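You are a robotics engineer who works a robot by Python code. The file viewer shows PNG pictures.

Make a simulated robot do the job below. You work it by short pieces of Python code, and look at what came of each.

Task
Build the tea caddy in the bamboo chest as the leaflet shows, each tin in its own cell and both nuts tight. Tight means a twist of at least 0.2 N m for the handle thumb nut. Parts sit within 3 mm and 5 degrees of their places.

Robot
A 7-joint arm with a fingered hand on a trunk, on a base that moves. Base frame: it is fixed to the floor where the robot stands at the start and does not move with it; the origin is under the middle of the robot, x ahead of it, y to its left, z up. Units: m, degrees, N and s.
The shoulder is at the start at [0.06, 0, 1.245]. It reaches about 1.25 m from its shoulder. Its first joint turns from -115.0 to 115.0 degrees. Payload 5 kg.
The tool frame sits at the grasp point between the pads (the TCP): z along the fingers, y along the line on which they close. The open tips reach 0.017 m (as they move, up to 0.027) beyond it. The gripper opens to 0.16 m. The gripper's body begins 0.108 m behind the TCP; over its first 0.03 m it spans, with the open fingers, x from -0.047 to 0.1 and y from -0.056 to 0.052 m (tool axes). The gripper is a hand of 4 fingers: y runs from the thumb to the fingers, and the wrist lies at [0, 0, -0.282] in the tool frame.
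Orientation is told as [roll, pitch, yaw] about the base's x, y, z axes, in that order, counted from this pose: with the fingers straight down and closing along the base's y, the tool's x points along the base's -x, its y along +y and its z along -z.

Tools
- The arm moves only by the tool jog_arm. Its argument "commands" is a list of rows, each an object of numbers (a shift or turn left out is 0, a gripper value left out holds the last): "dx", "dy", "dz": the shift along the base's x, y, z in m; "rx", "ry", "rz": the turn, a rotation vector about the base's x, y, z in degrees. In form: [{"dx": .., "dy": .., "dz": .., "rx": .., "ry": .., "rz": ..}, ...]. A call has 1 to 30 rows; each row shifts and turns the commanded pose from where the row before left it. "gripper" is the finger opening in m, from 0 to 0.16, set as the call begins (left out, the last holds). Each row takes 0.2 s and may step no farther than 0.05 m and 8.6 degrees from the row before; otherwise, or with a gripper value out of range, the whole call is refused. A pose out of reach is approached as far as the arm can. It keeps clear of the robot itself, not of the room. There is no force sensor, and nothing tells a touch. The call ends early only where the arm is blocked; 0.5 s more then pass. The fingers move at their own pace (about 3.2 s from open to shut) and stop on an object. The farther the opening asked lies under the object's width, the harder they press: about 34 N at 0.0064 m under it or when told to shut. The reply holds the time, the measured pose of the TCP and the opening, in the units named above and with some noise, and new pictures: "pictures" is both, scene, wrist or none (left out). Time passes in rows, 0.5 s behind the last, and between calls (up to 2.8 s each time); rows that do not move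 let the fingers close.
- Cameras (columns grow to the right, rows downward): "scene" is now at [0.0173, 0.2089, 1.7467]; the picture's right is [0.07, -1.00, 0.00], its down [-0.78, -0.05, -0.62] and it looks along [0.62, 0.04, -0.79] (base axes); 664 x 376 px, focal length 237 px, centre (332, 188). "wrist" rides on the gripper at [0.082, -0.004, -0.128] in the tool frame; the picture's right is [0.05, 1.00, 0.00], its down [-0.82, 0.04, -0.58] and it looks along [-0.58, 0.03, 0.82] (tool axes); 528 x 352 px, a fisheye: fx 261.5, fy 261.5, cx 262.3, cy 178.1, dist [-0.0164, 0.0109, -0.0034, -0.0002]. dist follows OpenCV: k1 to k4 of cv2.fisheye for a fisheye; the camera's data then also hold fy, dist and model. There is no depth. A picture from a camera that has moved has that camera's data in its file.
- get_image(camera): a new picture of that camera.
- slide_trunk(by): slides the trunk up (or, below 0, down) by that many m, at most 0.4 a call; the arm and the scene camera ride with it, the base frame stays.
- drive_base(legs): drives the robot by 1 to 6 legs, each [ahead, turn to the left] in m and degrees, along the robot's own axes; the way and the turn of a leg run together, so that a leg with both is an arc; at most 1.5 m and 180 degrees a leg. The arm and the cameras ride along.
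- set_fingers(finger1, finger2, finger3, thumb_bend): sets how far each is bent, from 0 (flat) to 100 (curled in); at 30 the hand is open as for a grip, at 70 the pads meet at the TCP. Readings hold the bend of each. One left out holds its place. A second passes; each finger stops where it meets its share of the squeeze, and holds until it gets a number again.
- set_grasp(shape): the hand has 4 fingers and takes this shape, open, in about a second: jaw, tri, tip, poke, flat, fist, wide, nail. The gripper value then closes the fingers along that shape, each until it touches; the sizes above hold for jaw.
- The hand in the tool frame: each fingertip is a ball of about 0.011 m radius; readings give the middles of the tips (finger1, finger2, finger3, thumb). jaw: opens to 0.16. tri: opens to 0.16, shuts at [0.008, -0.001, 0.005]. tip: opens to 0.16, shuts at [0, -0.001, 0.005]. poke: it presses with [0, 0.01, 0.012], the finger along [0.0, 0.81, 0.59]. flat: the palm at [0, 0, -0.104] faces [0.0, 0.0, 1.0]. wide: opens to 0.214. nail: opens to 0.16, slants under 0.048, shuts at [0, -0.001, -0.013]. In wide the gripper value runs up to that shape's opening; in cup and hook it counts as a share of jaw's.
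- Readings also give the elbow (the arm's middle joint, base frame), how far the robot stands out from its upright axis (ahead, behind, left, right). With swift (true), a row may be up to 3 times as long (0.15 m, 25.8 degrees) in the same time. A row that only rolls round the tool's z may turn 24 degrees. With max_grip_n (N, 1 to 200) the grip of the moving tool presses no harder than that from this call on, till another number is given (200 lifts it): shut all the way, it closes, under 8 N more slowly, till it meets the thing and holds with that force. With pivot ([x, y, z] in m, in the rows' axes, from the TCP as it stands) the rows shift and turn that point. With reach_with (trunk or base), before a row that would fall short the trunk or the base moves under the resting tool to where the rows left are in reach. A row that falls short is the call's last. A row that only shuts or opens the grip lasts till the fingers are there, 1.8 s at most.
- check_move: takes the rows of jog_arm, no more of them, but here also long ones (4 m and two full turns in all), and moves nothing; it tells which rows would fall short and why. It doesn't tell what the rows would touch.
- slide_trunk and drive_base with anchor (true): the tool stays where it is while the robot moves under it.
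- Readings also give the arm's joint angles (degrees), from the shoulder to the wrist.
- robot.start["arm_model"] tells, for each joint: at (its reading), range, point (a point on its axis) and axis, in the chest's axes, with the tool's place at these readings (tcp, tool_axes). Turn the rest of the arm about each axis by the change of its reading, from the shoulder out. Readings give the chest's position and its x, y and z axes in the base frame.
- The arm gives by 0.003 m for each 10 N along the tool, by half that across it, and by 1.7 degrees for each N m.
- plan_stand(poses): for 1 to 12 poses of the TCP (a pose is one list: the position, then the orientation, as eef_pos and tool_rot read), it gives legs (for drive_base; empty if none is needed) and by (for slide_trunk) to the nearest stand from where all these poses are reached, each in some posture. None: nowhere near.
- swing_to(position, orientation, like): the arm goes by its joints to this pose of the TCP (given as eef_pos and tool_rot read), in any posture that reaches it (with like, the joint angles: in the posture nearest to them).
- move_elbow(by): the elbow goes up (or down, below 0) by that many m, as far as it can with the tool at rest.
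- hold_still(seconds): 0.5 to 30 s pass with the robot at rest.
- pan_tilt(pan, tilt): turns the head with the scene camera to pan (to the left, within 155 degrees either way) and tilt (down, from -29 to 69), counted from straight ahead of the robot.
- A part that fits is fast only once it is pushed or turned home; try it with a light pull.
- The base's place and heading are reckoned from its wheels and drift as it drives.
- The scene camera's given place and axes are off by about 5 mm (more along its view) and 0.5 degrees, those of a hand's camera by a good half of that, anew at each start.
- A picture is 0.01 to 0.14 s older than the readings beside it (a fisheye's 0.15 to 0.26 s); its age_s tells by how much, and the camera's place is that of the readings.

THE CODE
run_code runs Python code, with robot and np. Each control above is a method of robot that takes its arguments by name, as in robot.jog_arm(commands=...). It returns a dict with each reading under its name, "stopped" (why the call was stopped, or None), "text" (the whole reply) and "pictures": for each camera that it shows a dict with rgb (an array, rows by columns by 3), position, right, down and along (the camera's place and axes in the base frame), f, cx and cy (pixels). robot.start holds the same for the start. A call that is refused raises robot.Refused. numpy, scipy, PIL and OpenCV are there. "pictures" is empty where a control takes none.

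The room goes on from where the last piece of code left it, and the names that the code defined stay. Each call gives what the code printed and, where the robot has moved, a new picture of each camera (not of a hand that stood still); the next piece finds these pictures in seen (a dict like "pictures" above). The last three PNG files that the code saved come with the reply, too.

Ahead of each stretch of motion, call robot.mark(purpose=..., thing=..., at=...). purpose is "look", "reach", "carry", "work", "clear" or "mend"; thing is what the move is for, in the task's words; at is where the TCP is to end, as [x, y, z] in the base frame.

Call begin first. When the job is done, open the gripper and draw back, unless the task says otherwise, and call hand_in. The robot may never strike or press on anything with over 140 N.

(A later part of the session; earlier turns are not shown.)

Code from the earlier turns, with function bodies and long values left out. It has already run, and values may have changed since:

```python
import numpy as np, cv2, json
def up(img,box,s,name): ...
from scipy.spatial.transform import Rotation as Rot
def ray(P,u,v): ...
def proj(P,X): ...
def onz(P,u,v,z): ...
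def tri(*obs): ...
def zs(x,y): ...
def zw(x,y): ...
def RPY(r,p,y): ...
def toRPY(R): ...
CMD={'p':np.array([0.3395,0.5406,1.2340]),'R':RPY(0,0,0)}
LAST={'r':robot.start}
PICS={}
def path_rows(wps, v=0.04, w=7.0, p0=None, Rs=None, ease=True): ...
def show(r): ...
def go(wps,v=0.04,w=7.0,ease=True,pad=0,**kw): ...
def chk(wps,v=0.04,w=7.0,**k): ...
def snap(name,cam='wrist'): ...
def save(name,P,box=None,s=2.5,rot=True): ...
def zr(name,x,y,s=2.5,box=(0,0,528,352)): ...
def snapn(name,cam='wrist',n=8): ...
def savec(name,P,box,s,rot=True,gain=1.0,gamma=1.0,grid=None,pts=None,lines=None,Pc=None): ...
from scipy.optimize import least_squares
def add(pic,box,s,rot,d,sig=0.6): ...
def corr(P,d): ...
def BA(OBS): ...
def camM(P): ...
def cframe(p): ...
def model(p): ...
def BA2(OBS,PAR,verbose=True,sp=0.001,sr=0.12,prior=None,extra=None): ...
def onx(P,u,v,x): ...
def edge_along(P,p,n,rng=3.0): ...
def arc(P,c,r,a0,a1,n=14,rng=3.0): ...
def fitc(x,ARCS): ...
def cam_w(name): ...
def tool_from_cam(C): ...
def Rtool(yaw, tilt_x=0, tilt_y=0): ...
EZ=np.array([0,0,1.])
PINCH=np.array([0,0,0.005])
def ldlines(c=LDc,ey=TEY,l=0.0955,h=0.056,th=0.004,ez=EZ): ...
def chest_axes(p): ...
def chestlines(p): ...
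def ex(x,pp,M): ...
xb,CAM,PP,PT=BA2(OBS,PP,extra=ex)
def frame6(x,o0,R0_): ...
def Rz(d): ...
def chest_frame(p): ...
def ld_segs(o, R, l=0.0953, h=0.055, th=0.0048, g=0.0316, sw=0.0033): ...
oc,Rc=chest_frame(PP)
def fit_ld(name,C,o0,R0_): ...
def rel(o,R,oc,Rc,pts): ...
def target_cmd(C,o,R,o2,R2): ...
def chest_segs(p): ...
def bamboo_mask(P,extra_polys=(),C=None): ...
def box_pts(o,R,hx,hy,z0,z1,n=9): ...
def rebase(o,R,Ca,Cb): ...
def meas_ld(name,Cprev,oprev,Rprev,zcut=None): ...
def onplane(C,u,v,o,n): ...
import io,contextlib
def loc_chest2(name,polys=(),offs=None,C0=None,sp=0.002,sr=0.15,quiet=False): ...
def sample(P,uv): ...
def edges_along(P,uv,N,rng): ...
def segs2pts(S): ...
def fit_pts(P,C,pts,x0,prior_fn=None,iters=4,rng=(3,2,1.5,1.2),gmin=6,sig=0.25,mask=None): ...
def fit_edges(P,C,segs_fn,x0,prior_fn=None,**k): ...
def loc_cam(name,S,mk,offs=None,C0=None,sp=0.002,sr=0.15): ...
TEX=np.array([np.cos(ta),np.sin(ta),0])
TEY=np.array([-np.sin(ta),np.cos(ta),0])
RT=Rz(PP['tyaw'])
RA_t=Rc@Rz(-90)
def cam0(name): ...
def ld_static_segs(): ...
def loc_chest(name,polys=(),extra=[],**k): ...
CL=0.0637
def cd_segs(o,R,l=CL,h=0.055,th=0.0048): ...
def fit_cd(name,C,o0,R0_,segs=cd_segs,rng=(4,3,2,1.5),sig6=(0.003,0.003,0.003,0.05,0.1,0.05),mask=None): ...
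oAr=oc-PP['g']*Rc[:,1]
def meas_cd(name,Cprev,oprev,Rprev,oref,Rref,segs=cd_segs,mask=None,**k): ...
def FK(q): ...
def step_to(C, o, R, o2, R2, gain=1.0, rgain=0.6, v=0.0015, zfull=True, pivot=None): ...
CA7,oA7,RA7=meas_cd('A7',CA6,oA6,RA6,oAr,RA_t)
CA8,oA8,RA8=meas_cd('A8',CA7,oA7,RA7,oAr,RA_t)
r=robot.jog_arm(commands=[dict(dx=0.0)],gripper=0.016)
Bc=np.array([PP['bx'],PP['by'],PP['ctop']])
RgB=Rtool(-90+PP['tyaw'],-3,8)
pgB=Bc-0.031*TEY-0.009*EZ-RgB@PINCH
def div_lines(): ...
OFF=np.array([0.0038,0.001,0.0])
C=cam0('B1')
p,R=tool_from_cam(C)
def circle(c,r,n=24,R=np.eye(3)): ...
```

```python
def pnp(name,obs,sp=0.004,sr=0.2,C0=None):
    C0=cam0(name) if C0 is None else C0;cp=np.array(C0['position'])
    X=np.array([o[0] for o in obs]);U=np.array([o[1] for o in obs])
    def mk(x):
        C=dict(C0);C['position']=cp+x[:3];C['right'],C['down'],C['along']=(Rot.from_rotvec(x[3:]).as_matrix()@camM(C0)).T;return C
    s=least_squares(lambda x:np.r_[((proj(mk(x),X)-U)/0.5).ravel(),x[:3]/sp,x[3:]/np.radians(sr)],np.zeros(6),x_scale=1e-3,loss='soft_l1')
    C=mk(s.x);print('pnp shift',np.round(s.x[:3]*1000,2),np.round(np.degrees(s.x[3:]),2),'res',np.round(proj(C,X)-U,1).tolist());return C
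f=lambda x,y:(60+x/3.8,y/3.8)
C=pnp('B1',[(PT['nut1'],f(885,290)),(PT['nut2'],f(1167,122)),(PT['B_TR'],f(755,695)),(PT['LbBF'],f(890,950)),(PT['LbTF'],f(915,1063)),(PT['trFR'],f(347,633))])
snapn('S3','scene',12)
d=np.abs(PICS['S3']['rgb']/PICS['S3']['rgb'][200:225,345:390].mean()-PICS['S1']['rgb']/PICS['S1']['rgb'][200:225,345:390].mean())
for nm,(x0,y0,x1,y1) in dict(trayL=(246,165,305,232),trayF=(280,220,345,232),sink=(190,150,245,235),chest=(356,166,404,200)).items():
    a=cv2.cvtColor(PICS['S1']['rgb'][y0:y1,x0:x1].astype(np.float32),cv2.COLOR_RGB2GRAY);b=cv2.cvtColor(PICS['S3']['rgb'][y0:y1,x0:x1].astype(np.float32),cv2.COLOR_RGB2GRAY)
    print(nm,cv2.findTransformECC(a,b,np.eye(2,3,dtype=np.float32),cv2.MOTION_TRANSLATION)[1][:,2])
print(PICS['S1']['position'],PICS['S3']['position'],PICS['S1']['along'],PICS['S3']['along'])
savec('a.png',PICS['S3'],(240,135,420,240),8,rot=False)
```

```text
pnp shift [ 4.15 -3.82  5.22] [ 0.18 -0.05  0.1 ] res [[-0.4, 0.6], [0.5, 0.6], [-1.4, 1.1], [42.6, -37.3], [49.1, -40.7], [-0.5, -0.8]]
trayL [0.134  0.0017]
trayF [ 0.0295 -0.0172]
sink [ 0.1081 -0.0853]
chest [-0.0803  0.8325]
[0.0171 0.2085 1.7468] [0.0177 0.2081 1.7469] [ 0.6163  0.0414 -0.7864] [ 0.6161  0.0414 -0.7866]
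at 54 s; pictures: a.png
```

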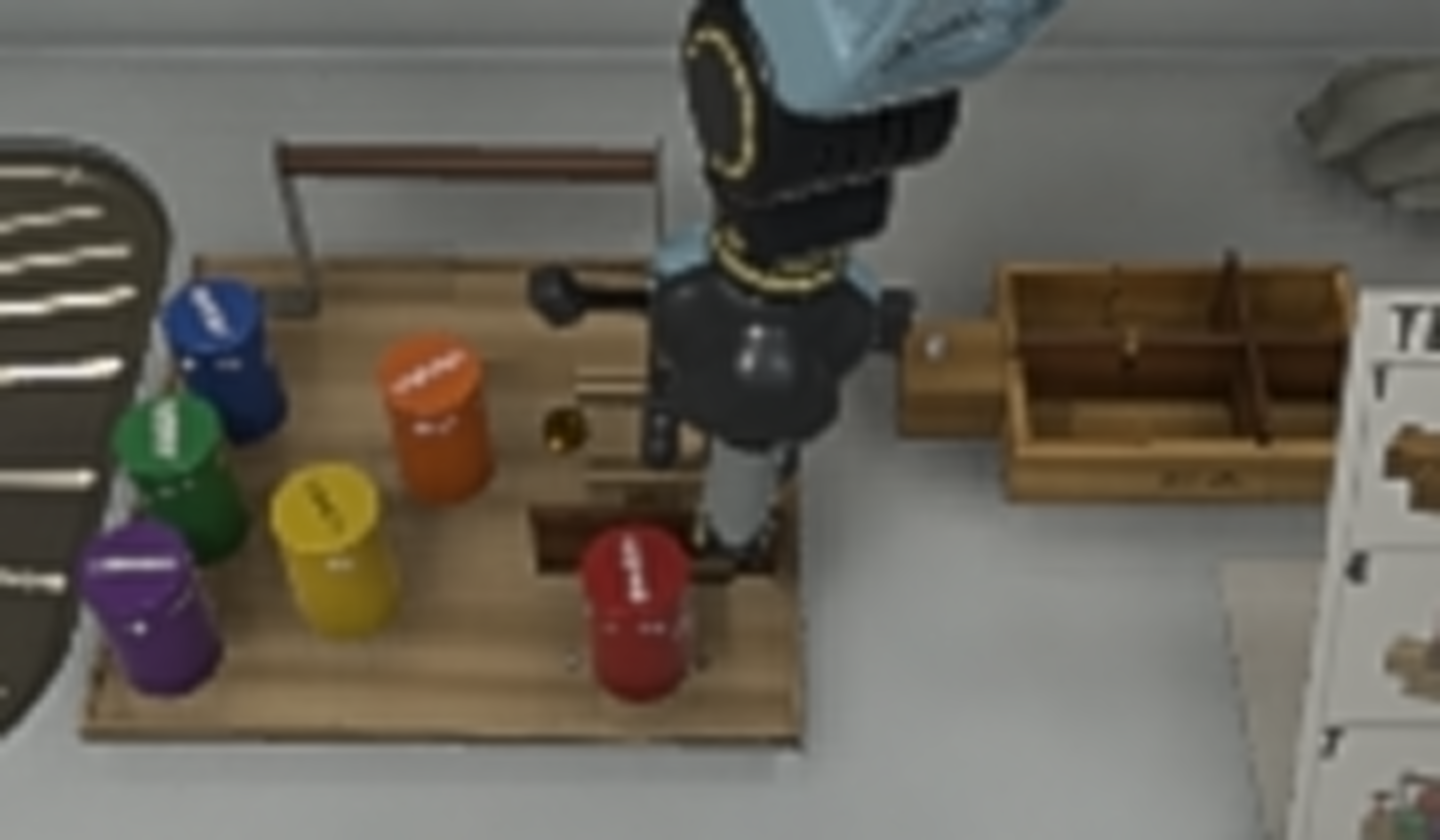

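```python
C=pnp('B1',[(PT['nut1'],f(885,290)),(PT['nut2'],f(1167,122)),(PT['B_TR'],f(755,695)),(PT['cBFL'],f(890,950)),(PT['cTFL'],f(915,1063)),(PT['trFR'],f(347,633))])
r=robot.hold_still(seconds=0.5);show(r)
snapn('B1b')
print(PICS['B1']['position'],PICS['B1b']['position'])
C=cam0('B1b')
savec('a.png',PICS['B1b'],(60,0,440,300),3.8,rot=False,gain=1.3,lines=ldlines(Bc,TEY,0.0639,0.055,0.0048)+[circle(PT['red'],0.0255),circle(PT['nut1'],0.012),circle(PT['nut2'],0.012)]+chestlines(PP),Pc=C)
```

```text
pnp shift [ 3.54 -3.66  5.58] [ 0.11 -0.16 -0.38] res [[-0.1, 0.0], [0.3, -0.5], [0.0, 0.6], [-0.3, 0.7], [-0.5, -0.6], [0.7, -0.3]]
t 54.5 pos [0.5706, 0.2471, 0.9873] rot [3.3, 8.1, -86.8] w 0.0172 | err mm [1.1 1.9 2.3] | q [-8.3, 31.3, 17.0, 122.6, -5.9, 21.5, 24.9] | stopped None
[0.555  0.3095 1.1235] [0.5545 0.3098 1.1238]
at 54 s; pictures: scene, wrist, a.png
```

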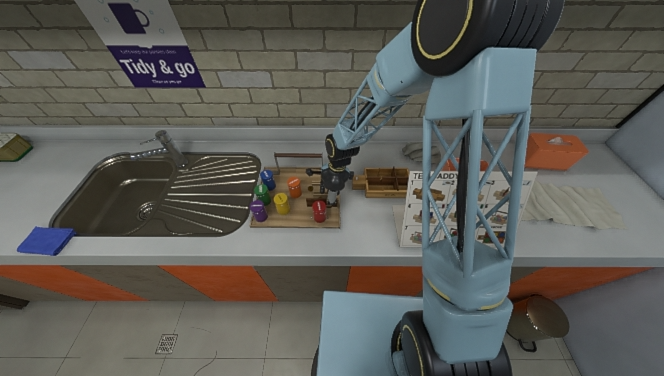

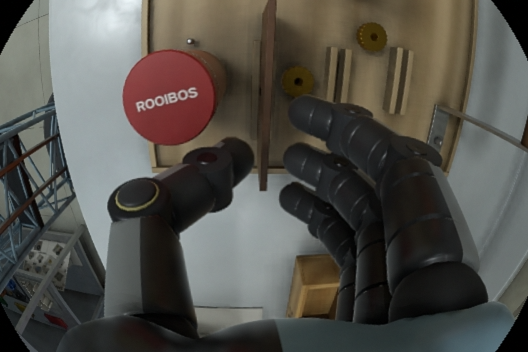

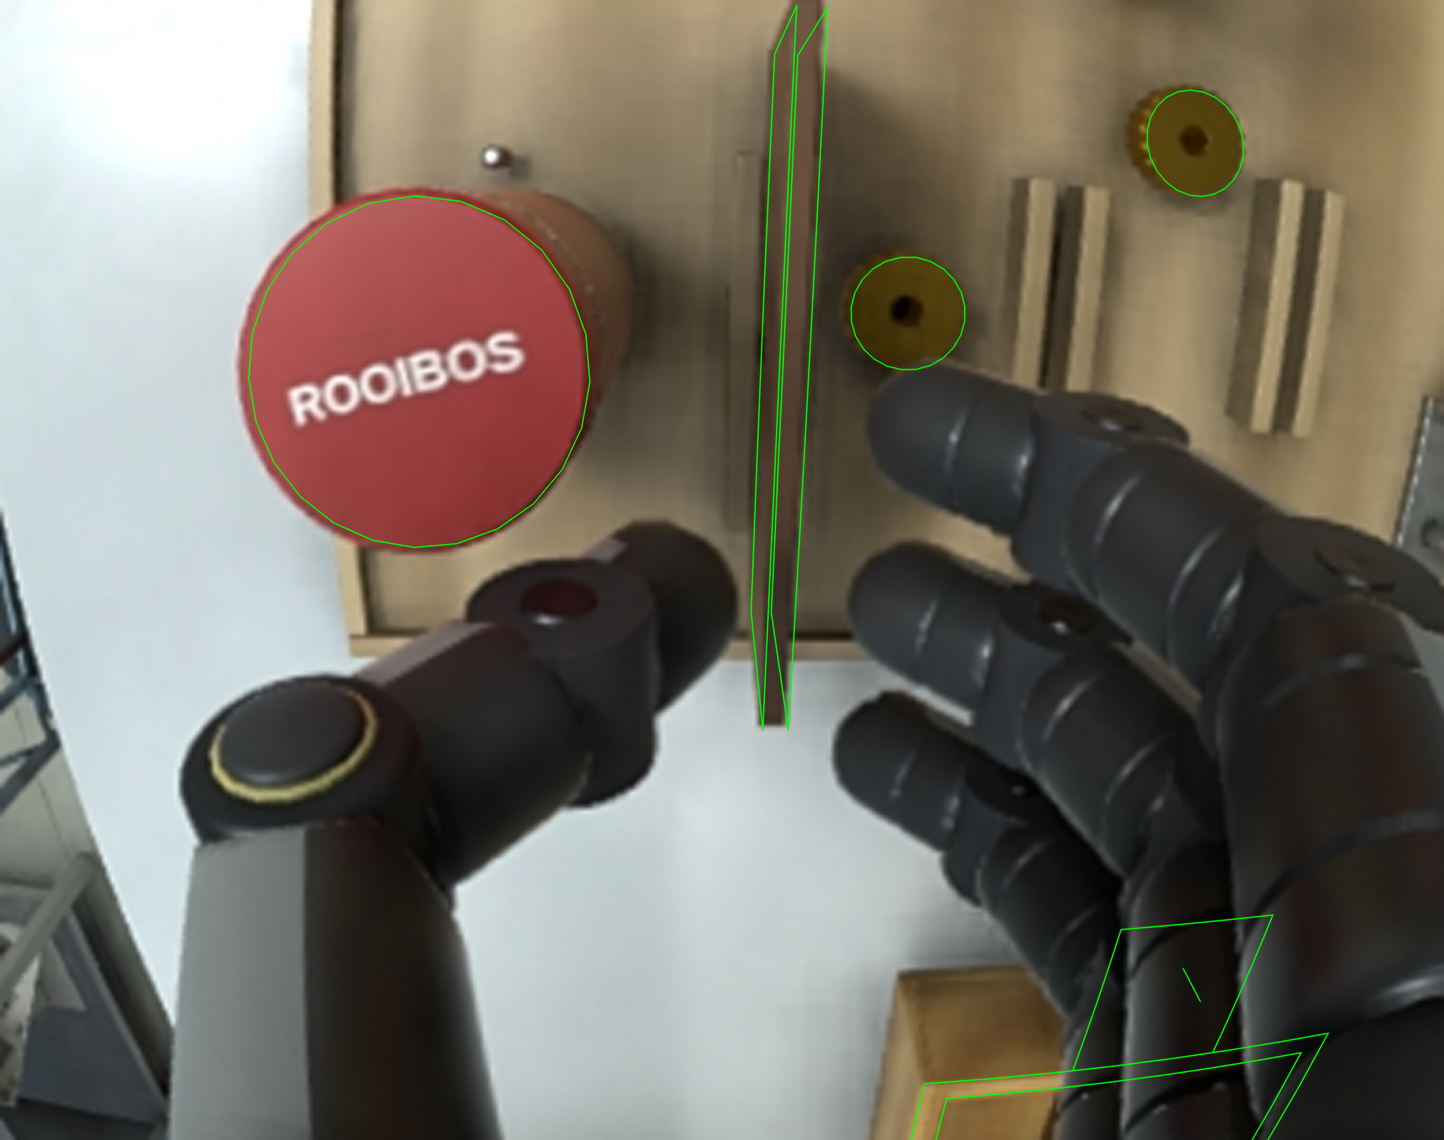

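```python
def look(name,n=6,settle=True):
    if settle: LAST['r']=robot.hold_still(seconds=0.5)
    return snapn(name,n=n)
OFF=np.array([0.0039,0.0012,0.0003])
go([(pgB-OFF+0.0005*TEX,RgB)],v=0.010)
r=robot.jog_arm(commands=[dict(dx=0.0)],gripper=0.0,max_grip_n=25);show(r);print(r['fingertips'])
snapn('B2',n=6)
C=cam0('B2')
savec('a.png',PICS['B2'],(60,0,440,300),3.8,rot=False,gain=1.3,lines=ldlines(Bc,TEY,0.0639,0.055,0.0048)+[circle(PT['red'],0.0255),circle(PT['nut1'],0.012),circle(PT['nut2'],0.012)],Pc=C)
```

```text
t 55.6 pos [0.5687, 0.2466, 0.9574] rot [3.1, 8.1, -86.8] w 0.0172 | err mm [-0.2  1.6  0.7] | q [-9.4, 34.2, 15.6, 122.8, -6.6, 18.5, 25.3] | stopped None
t 57.0 pos [0.5692, 0.2464, 0.9574] rot [3.2, 8.2, -86.8] w 0.0015 | err mm [0.3 1.4 0.7] | q [-9.5, 34.2, 15.6, 122.8, -6.6, 18.4, 25.3] | stopped None
[[0.0299, 0.0091, 0.0065], [0.0, 0.0088, 0.0063], [-0.0295, 0.0087, 0.0062], [-0.0006, -0.0138, 0.0032]]
at 57 s; pictures: scene, wrist, a.png
```

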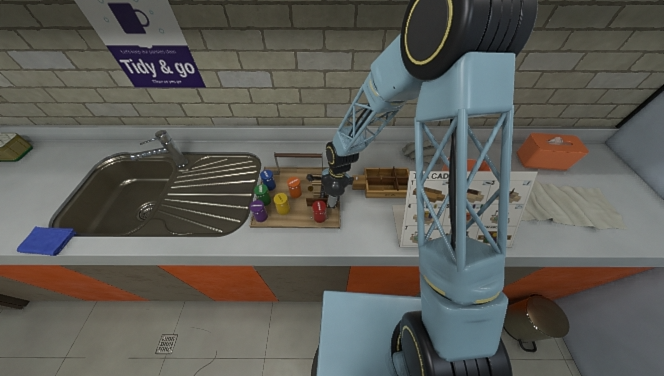

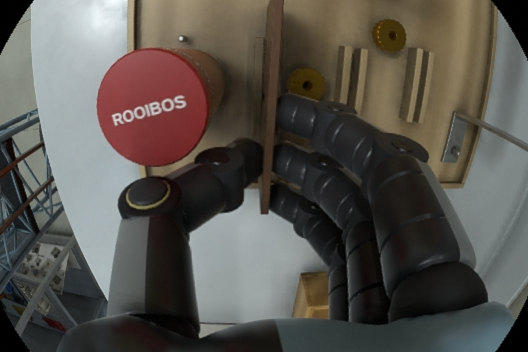

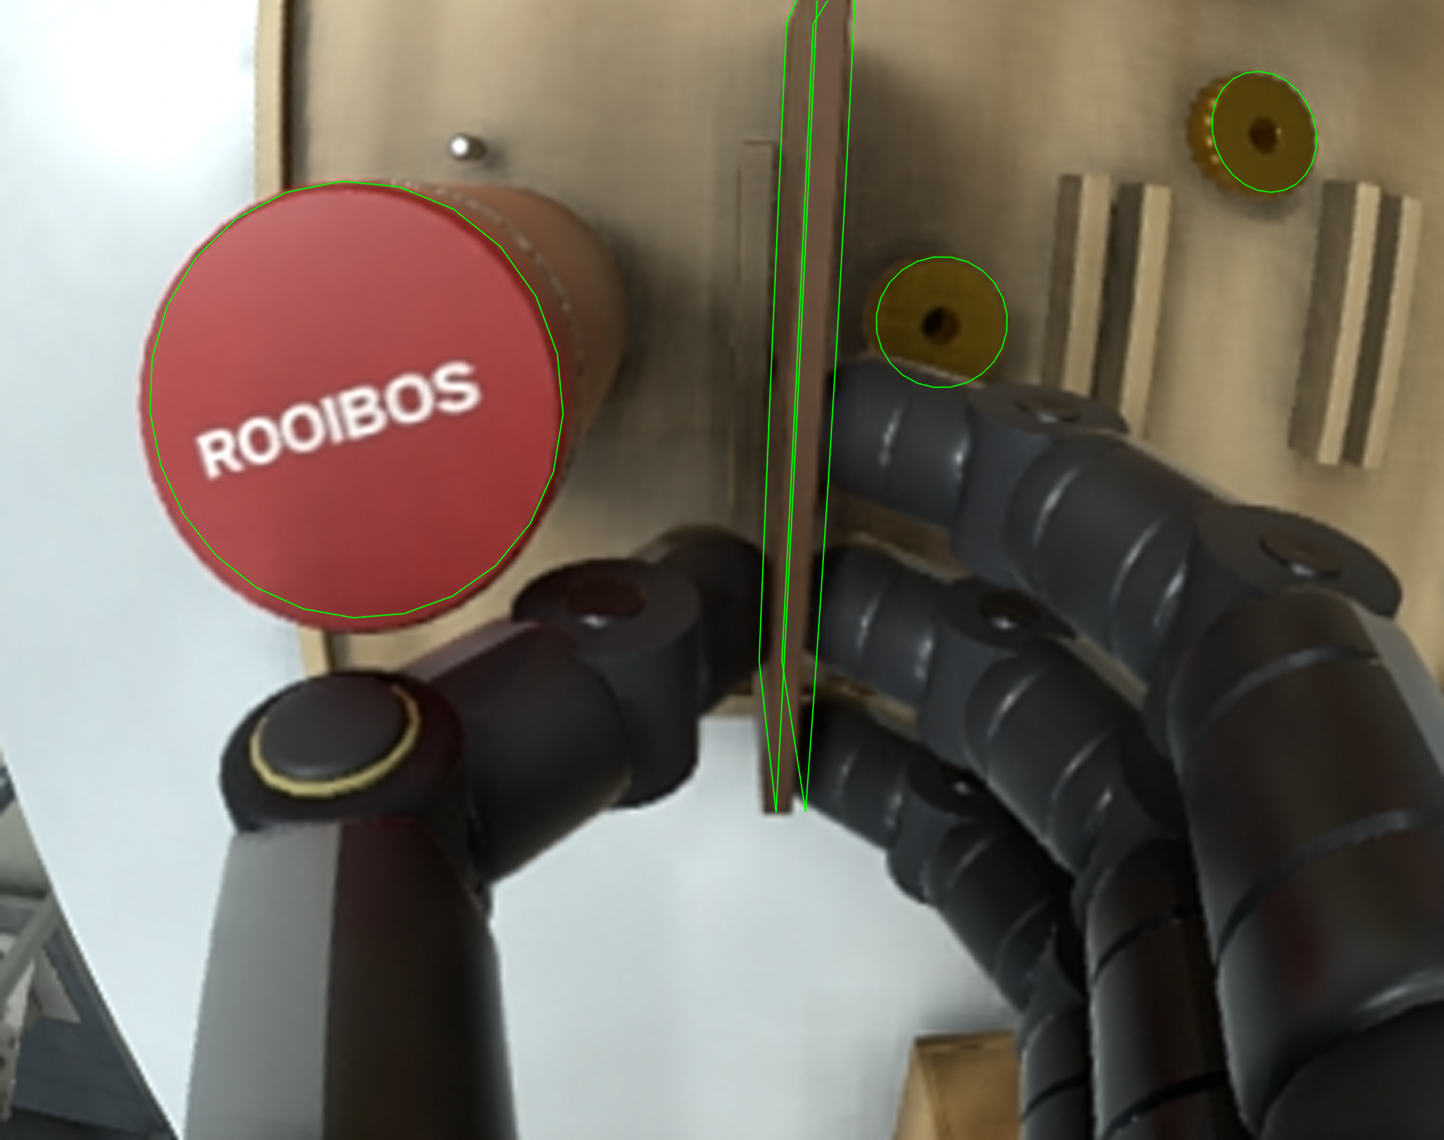

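```python
C0=cam0('B2');oB,RB=Bc.copy(),RT.copy()
def cdB_segs(o,R,l=CL,h=0.055,th=0.0048):
    F=lambda a,b,c:o+R@np.array([a,b,c]);t=th/2
    return [(F(t,l-0.012,0),F(t,0.012,0),12),(F(-t,l-0.012,0),F(-t,-0.01,0),8),(F(t,0.0,0),F(t,-l+0.002,0),10),(F(-t,l-0.002,-h),F(-t,-0.02,-h),16),
            (F(-t,-l,-h+0.012),F(-t,-l,-0.003),6),(F(-t*.6,-l,0),F(t*.6,-l,0),4),(F(-t,l,-h+0.001),F(-t,l,-h+0.03),6)]
ptB,RtB=tool_from_cam(C0)
oBr=oc+PP['g']*Rc[:,1]
D=RA_t@RT.T
OFFc=np.array([0.0043,-0.0024,-0.0014])
pB=oBr+EZ*(0.055+0.019)+D@(ptB-Bc);RhB=D@RgB
print(pB,toRPY(RhB))
robot.mark(purpose='carry',thing='cross divider',at=list(map(float,pB-OFFc-0.043*EZ)))
go([(CMD['p']+0.016*EZ,RgB)],v=0.008)
r=go([(CMD['p']+0.062*EZ+0.004*TEX,RgB),(np.array([0.63,0.15,1.045]),Rz(-45)@RgB),(pB-OFFc+0.018*EZ+0.012*Rc[:,1],RhB),(pB-OFFc,RhB)],v=0.03,w=8,pad=1);print(r['fingertips'])
look('B3')
C3=cam0('B3');oB,RB=rebase(oB,RB,C0,C3)
C=loc_chest('B3',[box_pts(oB,RB,0.004,CL,0,-0.055)]);oB,RB=rebase(oB,RB,C3,C)
savec('b.png',PICS['B3'],(100,0,460,280),4.2,rot=False,gain=1.5,lines=chestlines(PP)+[([a,b],(255,0,0)) for a,b,n in cdB_segs(oB,RB)],Pc=C)
savec('a.png',PICS['B3'],(220,0,330,230),6,rot=False,gain=1.6)
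```

```text
[0.6686 0.0263 1.0155] [   3.        8.     -176.5012]
t 57.8 pos [0.5698, 0.2469, 0.9737] rot [3.2, 8.2, -86.8] w 0.0015 | err mm [0.9 1.9 1. ] | q [-8.8, 32.4, 16.3, 122.9, -6.1, 20.1, 24.9] | stopped None
t 61.5 pos [0.6643, 0.0304, 1.0177] rot [3.1, 8.1, -176.5] w 0.0015 | err mm [0.  1.7 0.8] | q [-15.4, 29.6, -13.3, 118.3, 7.9, 24.9, 84.0] | stopped None
[[0.0299, 0.0091, 0.0065], [0.0, 0.0088, 0.0063], [-0.0299, 0.0075, 0.0053], [-0.0006, -0.0138, 0.0032]]
B3 n 105 med 0.25 | cam shift mm [ 1.51 -2.61 -1.18] deg [-0.03  0.05 -0.01] sd [0.45 0.32 0.14]
at 62 s; pictures: scene, wrist, b.png, a.png
```

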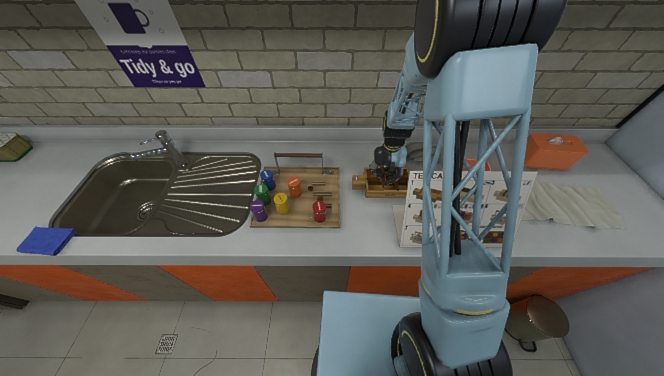

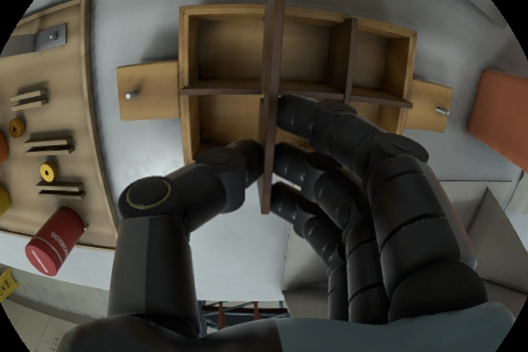

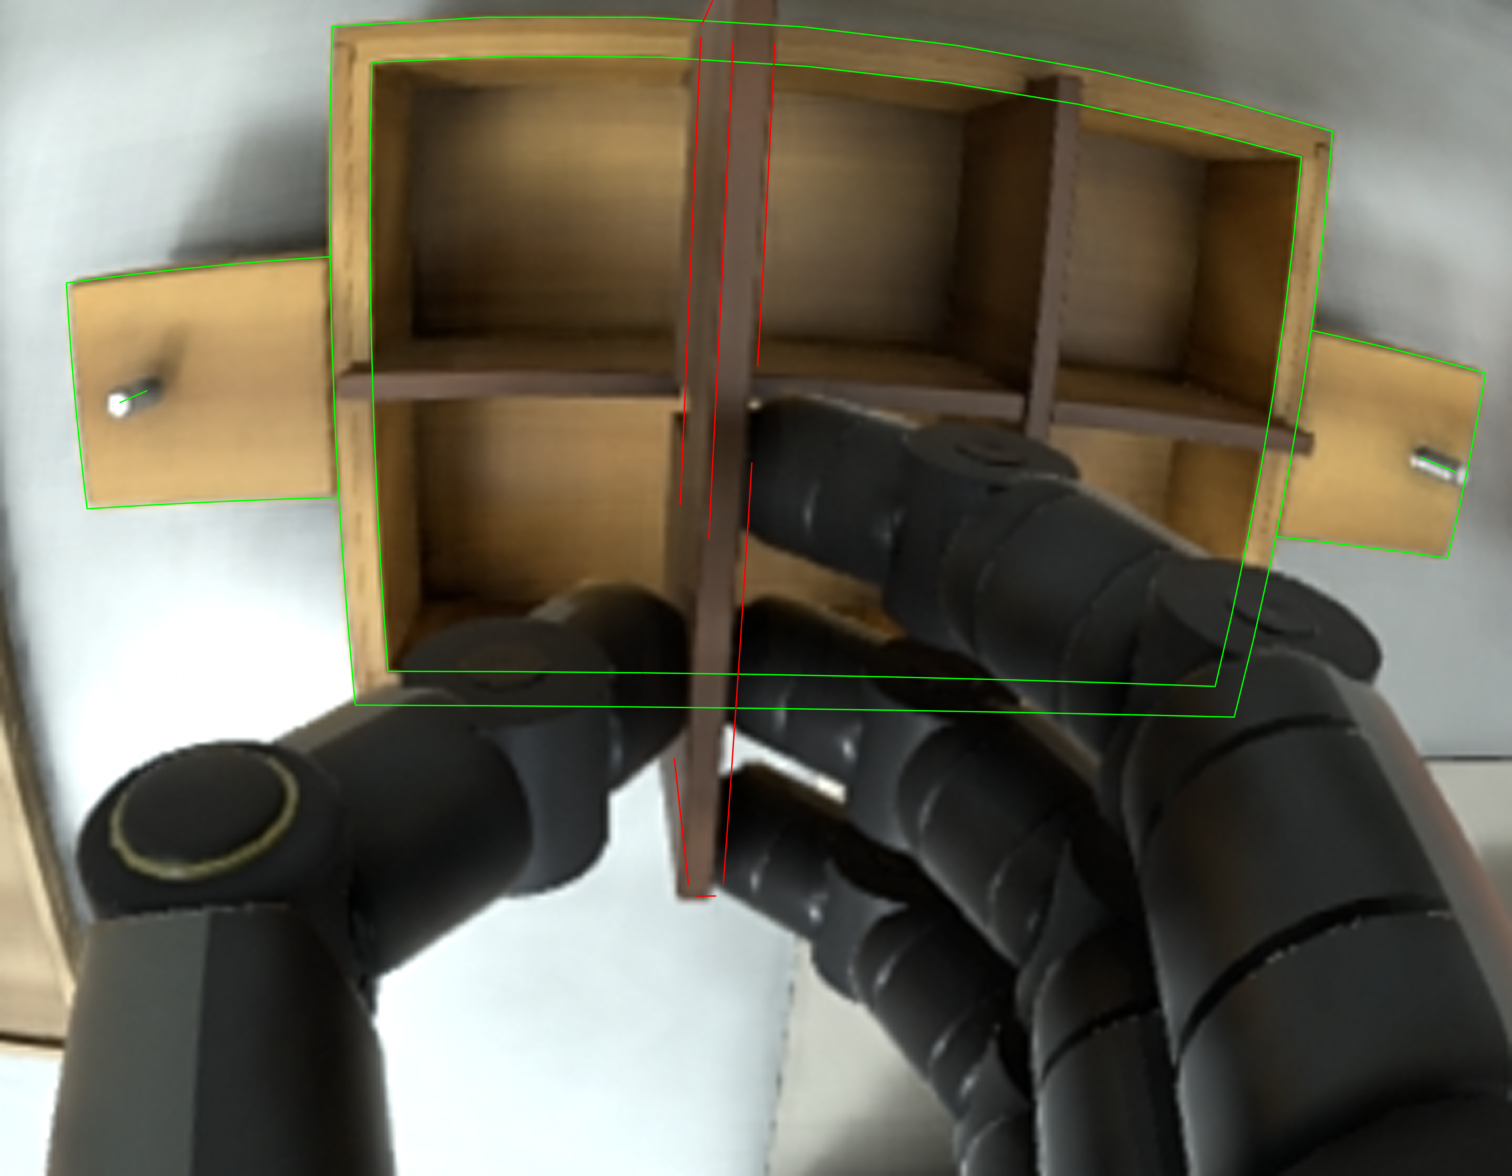

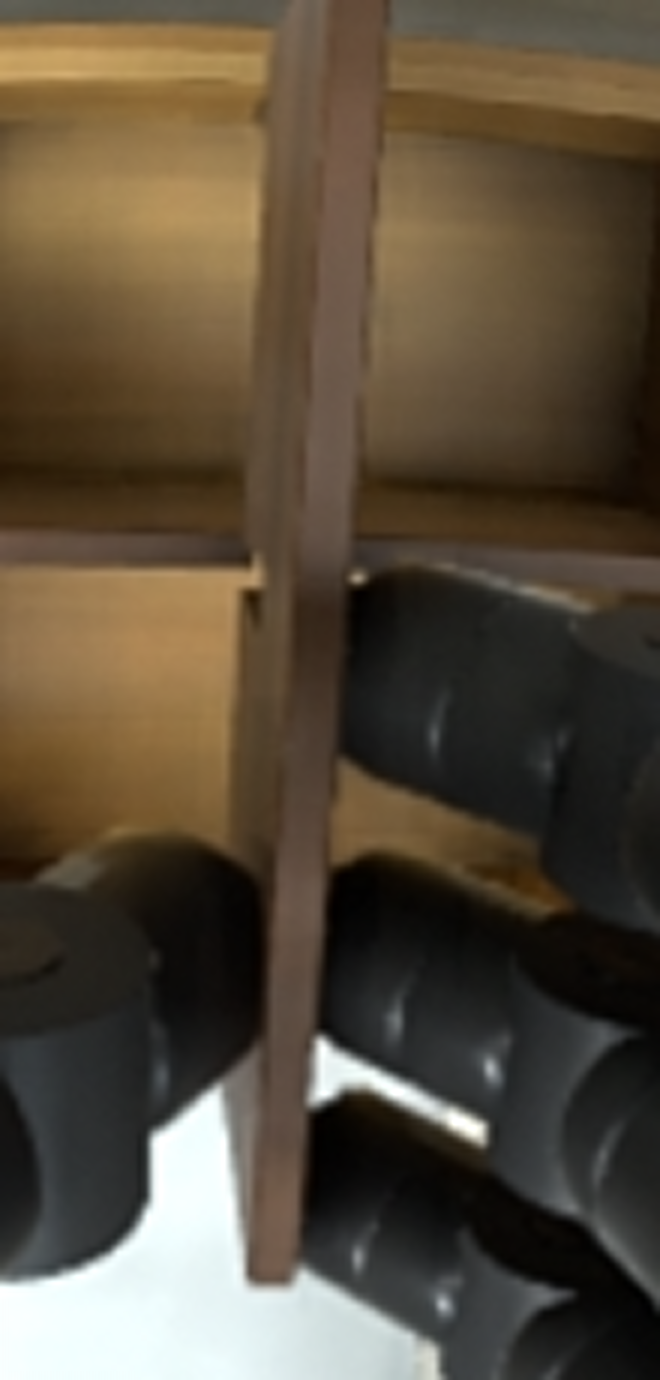

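```python
def cdB_segs(o,R,l=CL,h=0.055,th=0.0048):
    F=lambda a,b,c:o+R@np.array([a,b,c]);t=th/2
    return [(F(t,l-0.012,0),F(t,0.012,0),12),(F(-t,l-0.012,0),F(-t,-0.01,0),8),(F(t,0.0,0),F(t,-l+0.002,0),10),(F(-t,l-0.002,-h),F(-t,0.008,-h),12),(F(-t,-0.006,-h),F(-t,-0.035,-h),7),
            (F(-t,-l,-h+0.018),F(-t,-l,-0.003),6),(F(-t*.6,-l,0),F(t*.6,-l,0),4),(F(-t,l,-h+0.001),F(-t,l,-h+0.02),5),(F(-t*.8,-0.0033,-h),F(t*.2,-0.0033,-h),3)]
oB3,RB3=fit_cd('B3',C,oB,RB,cdB_segs,sig6=(0.003,0.001,0.0006,0.005,0.1,0.05));CB3=C
rel(oB3,RB3,oBr,RA_t,[(0,CL,-0.055),(0,-CL,-0.055)])
savec('b.png',PICS['B3'],(220,0,330,230),6,rot=False,gain=1.5,lines=[([a,b],(255,0,0)) for a,b,n in cdB_segs(oB3,RB3)],Pc=C)
```

```text
edge fit n 65 / 67 med|r| 0.23
[-0.82 -0.26  0.63] [ 0.1349  1.4207 -0.8532] sd [0.04 0.28 0.22] [0.2617 0.0685 0.0472]
[ 0.5 -1.4  0.4  0.1 -0.4  0.2 -0.   0.6 -1.5 -1.3 -0.5 -1.  -0.6  0.9  0.7  0.7  0.7 -1.1  0.2  nan -0.8  0.1 -0.1 -0.4  0.1 -0.   0.4 -0.  -0.4  0.1 -0.4
 -1.5  0.1 -0.2 -0.1  0.1 -0.1 -0.2  0.   nan  1.   0.   0.1  0.5  0.5 -0.4 -0.1  0.   0.4 -0.  -0.  -0.4  0.1 -0.1  0.2 -0.1 -0.1 -0.1 -0.1  1.1 -0.  -0.3
 -0.5 -0.1  0.2  0.2  0.2]
rot vs chest (deg about x,y,z) [ 0.1852  1.5704 -0.9919]
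   (0, 0.0637, -0.055) -> [-1.39 63.35 20.03]
   (0, -0.0637, -0.055) -> [ -3.6  -64.03  19.64]
at 62 s; pictures: b.png
```

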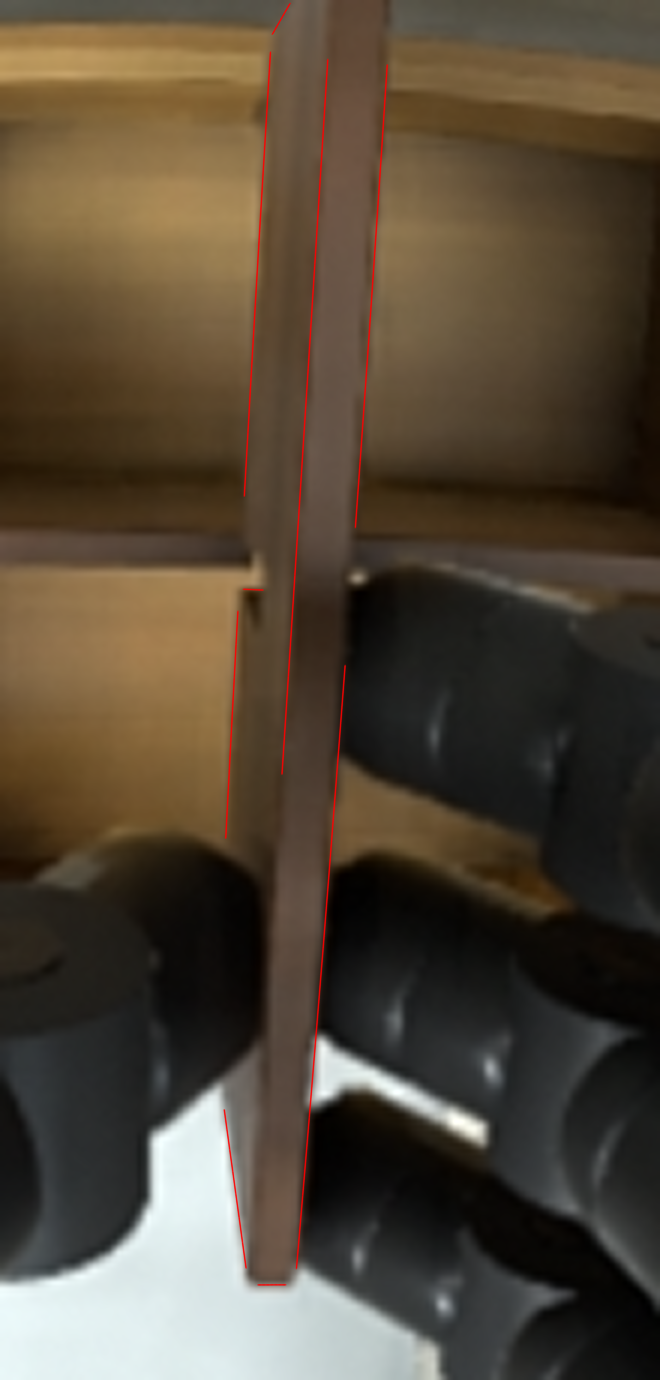

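```python
def meas_B(name,Cprev,oprev,Rprev,sig6=(0.002,0.0007,0.0004,0.004,0.03,0.02)):
    look(name)
    C0=cam0(name);o,R=rebase(oprev,Rprev,Cprev,C0)
    C=loc_chest(name,[box_pts(o,R,0.0028,CL,0,-0.055)]);o,R=rebase(o,R,C0,C)
    with contextlib.redirect_stdout(io.StringIO()) as f: o,R=fit_cd(name,C,o,R,cdB_segs,rng=(2.0,1.5,1.2),sig6=sig6)
    print('\n'.join(f.getvalue().split('\n')[:2]))
    rel(o,R,oBr,RA_t,[(0,CL,-0.055),(0,-CL,-0.055)])
    savec('b.png',PICS[name],(220,0,330,230),6,rot=False,gain=1.5)
    return C,o,R
step_to(CB3,oB3,RB3,oBr+EZ*(0.055+0.0158)+0.0002*Rc[:,1]+0.0002*Rc[:,0],RA_t,gain=1.0,rgain=0.85,pivot=(0,0,-0.055),v=0.002)
CB4,oB4,RB4=meas_B('B4',CB3,oB3,RB3)
```

```text
step mm [ 0.8  -1.59 -3.89]
t 63.2 pos [0.6641, 0.0287, 1.0127] rot [4.2, 8.1, -175.8] w 0.0015 | err mm [-1.   1.6 -0.3] | q [-16.4, 30.1, -14.2, 118.3, 6.9, 24.5, 84.6] | stopped None
B4 n 108 med 0.2 | cam shift mm [ 0.78 -3.39 -0.74] deg [ 0.02 -0.    0.07] sd [0.44 0.31 0.14]
edge fit n 65 / 67 med|r| 0.2
[ 0.01 -0.03  0.08] [ 0.0444  0.0216 -0.0374] sd [0.04 0.23 0.2 ] [0.2104 0.0665 0.046 ]
rot vs chest (deg about x,y,z) [ 0.1486  0.6299 -0.4789]
   (0, 0.0637, -0.055) -> [ 0.06 63.57 15.83]
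   (0, -0.0637, -0.055) -> [ -1.01 -63.82  15.5 ]
at 64 s; pictures: scene, wrist, b.png
```

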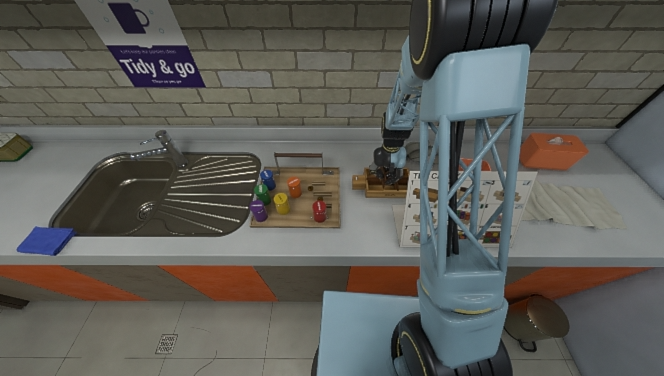

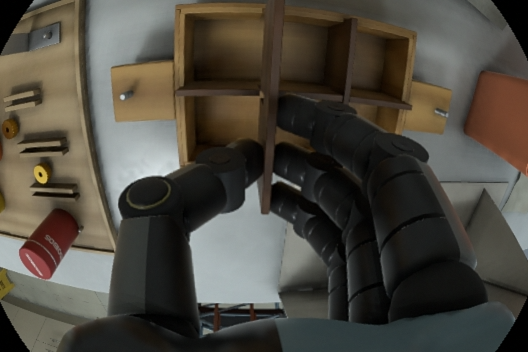

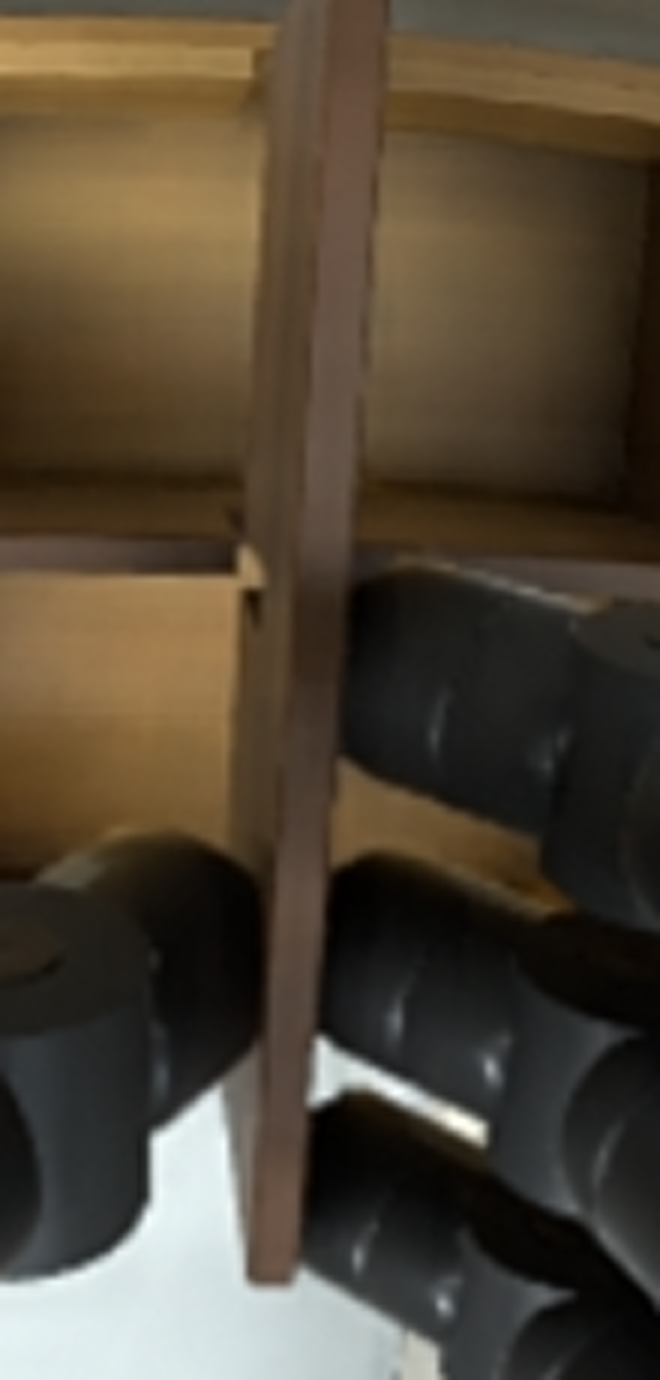

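```python
robot.mark(purpose='work',thing='cross divider',at=list(map(float,CMD['p']-0.039*EZ)))
step_to(CB4,oB4,RB4,oBr+EZ*(0.055+0.0035)+0.0001*Rc[:,1]+0.0003*Rc[:,0],RA_t,gain=1.0,rgain=0.9,pivot=(0,0,-0.055),v=0.003)
CB5,oB5,RB5=meas_B('B5',CB4,oB4,RB4)
```

```text
step mm [  0.56  -0.1  -12.07]
t 65.2 pos [0.6648, 0.0277, 1.0024] rot [4.7, 7.7, -175.0] w 0.0015 | err mm [-0.8  0.7  1.5] | q [-16.6, 31.4, -14.2, 118.1, 6.6, 23.8, 84.2] | stopped None
B5 n 104 med 0.22 | cam shift mm [ 0.51 -1.51 -1.4 ] deg [ 0.02  0.12 -0.1 ] sd [0.41 0.28 0.14]
edge fit n 65 / 67 med|r| 0.21
[-0.01  0.06  0.11] [0.0393 0.065  0.0272] sd [0.04 0.23 0.2 ] [0.2099 0.0646 0.0455]
rot vs chest (deg about x,y,z) [-0.2674  0.1545  0.3975]
   (0, 0.0637, -0.055) -> [-1.15 63.87  3.79]
   (0, -0.0637, -0.055) -> [ -0.27 -63.53   4.38]
at 66 s; pictures: scene, wrist, b.png
```

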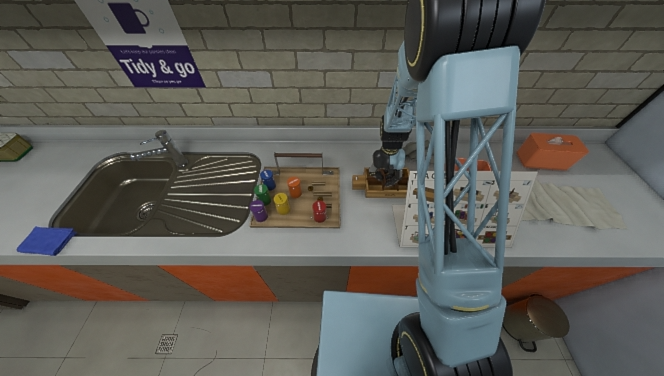

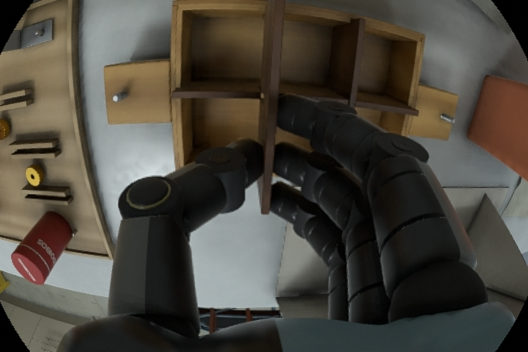

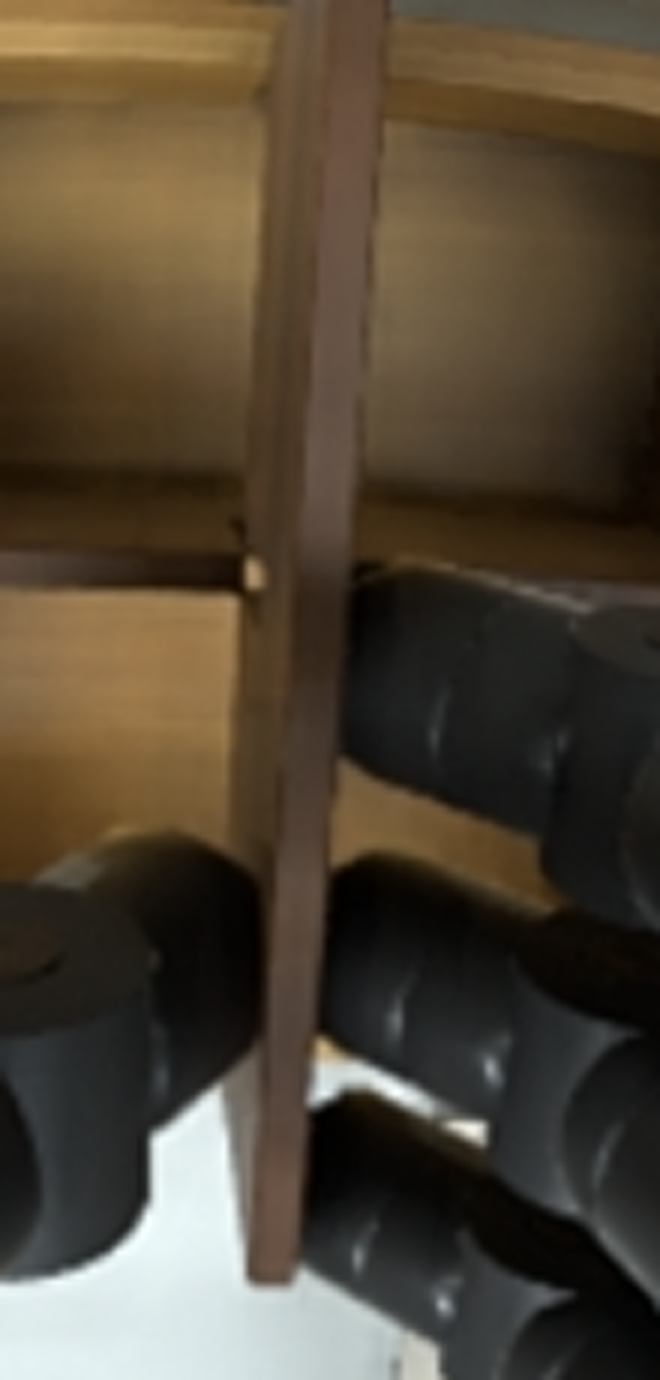

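```python
p2=CMD['p']-0.0003*Rc[:,1];R2=Rz(-0.2)@CMD['R']
go([(p2-0.0015*EZ,R2),(p2-0.008*EZ,R2)],v=0.0016,ease=False)
CB6,oB6,RB6=meas_B('B6',CB5,oB5,RB5,sig6=(0.002,0.001,0.001,0.02,0.03,0.02));show(LAST['r'])
```

```text
t 67.2 pos [0.665, 0.0284, 0.9934] rot [4.7, 7.7, -175.1] w 0.002 | err mm [-0.6  1.7  0.5] | q [-16.3, 32.2, -13.9, 118.2, 6.9, 22.8, 84.1] | stopped None
B6 n 104 med 0.15 | cam shift mm [-0.35 -1.88 -1.71] deg [-0.12 -0.09  0.05] sd [0.38 0.25 0.13]
edge fit n 65 / 67 med|r| 0.21
[-0.02 -0.56  0.07] [ 0.6594 -0.2999  0.0375] sd [0.05 0.59 0.26] [0.5843 0.0652 0.0781]
rot vs chest (deg about x,y,z) [ 0.5583 -0.3484  0.4139]
   (0, 0.0637, -0.055) -> [-0.84 63.85 -3.75]
   (0, -0.0637, -0.055) -> [  0.08 -63.54  -4.99]
t 67.7 pos [0.665, 0.0284, 0.9936] rot [4.7, 7.7, -175.0] w 0.002 | err mm [-0.6  1.7  0.7] | q [-16.4, 32.2, -13.9, 118.2, 6.9, 22.9, 84.1] | stopped None
at 68 s; pictures: scene, wrist, b.png
```

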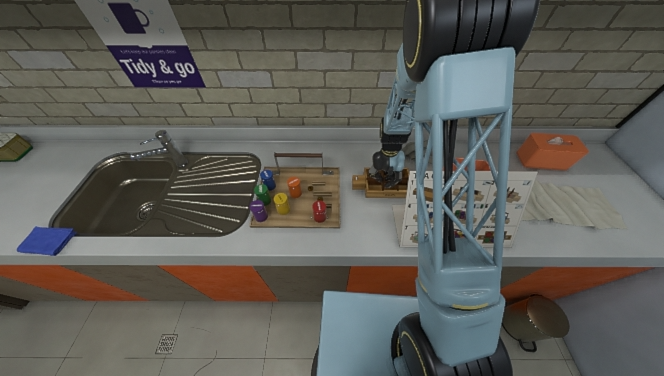

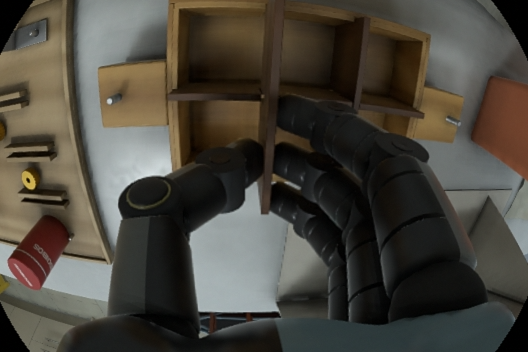

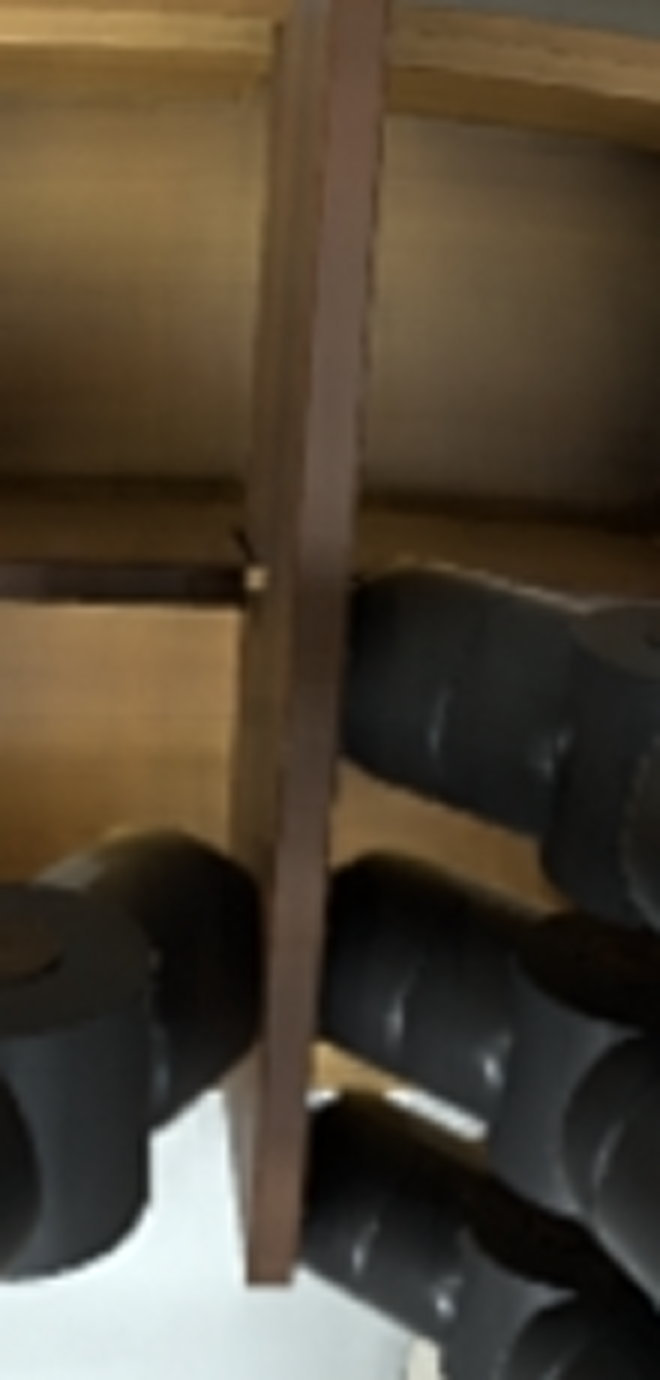

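```python
pt,Rt=tool_from_cam(CB6);f1=pt+Rt@np.array(LAST['r']['fingertips'][0]);print('finger1 in chest frame',Rc.T@(f1-oc))
room=f1[2]-0.0105-(oc[2]+0.0144)-0.0005;print(room)
r=go([(CMD['p']-room*EZ,None)],v=0.004,ease=False)
if r['eef_pos'][2]-CMD['p'][2]<0.003:
    robot.mark(purpose='clear',thing='cross divider',at=list(map(float,CMD['p'])))
    r=robot.jog_arm(commands=[dict(dx=0.0)],gripper=0.014);show(r)
look('B7')
C=loc_chest('B7')
savec('a.png',PICS['B7'],(80,0,470,260),3.9,rot=False,gain=1.6,lines=chestlines(PP)+div_lines(),Pc=C)
```

```text
finger1 in chest frame [-0.002   0.0216  0.043 ]
0.01759375306221861
t 69.0 pos [0.6648, 0.0284, 0.976] rot [4.7, 7.8, -175.1] w 0.0015 | err mm [-0.8  1.7  0.7] | q [-15.9, 33.9, -13.4, 118.2, 7.4, 21.0, 83.8] | stopped None
t 70.5 pos [0.6663, 0.0295, 0.9761] rot [4.7, 7.7, -175.0] w 0.0145 | err mm [0.7 2.8 0.8] | q [-15.9, 33.9, -13.3, 118.2, 7.4, 21.0, 83.7] | stopped None
B7 n 106 med 0.23 | cam shift mm [ 0.76 -1.57 -2.41] deg [ 0.01  0.   -0.  ] sd [0.33 0.21 0.11]
at 71 s; pictures: scene, wrist, a.png
```

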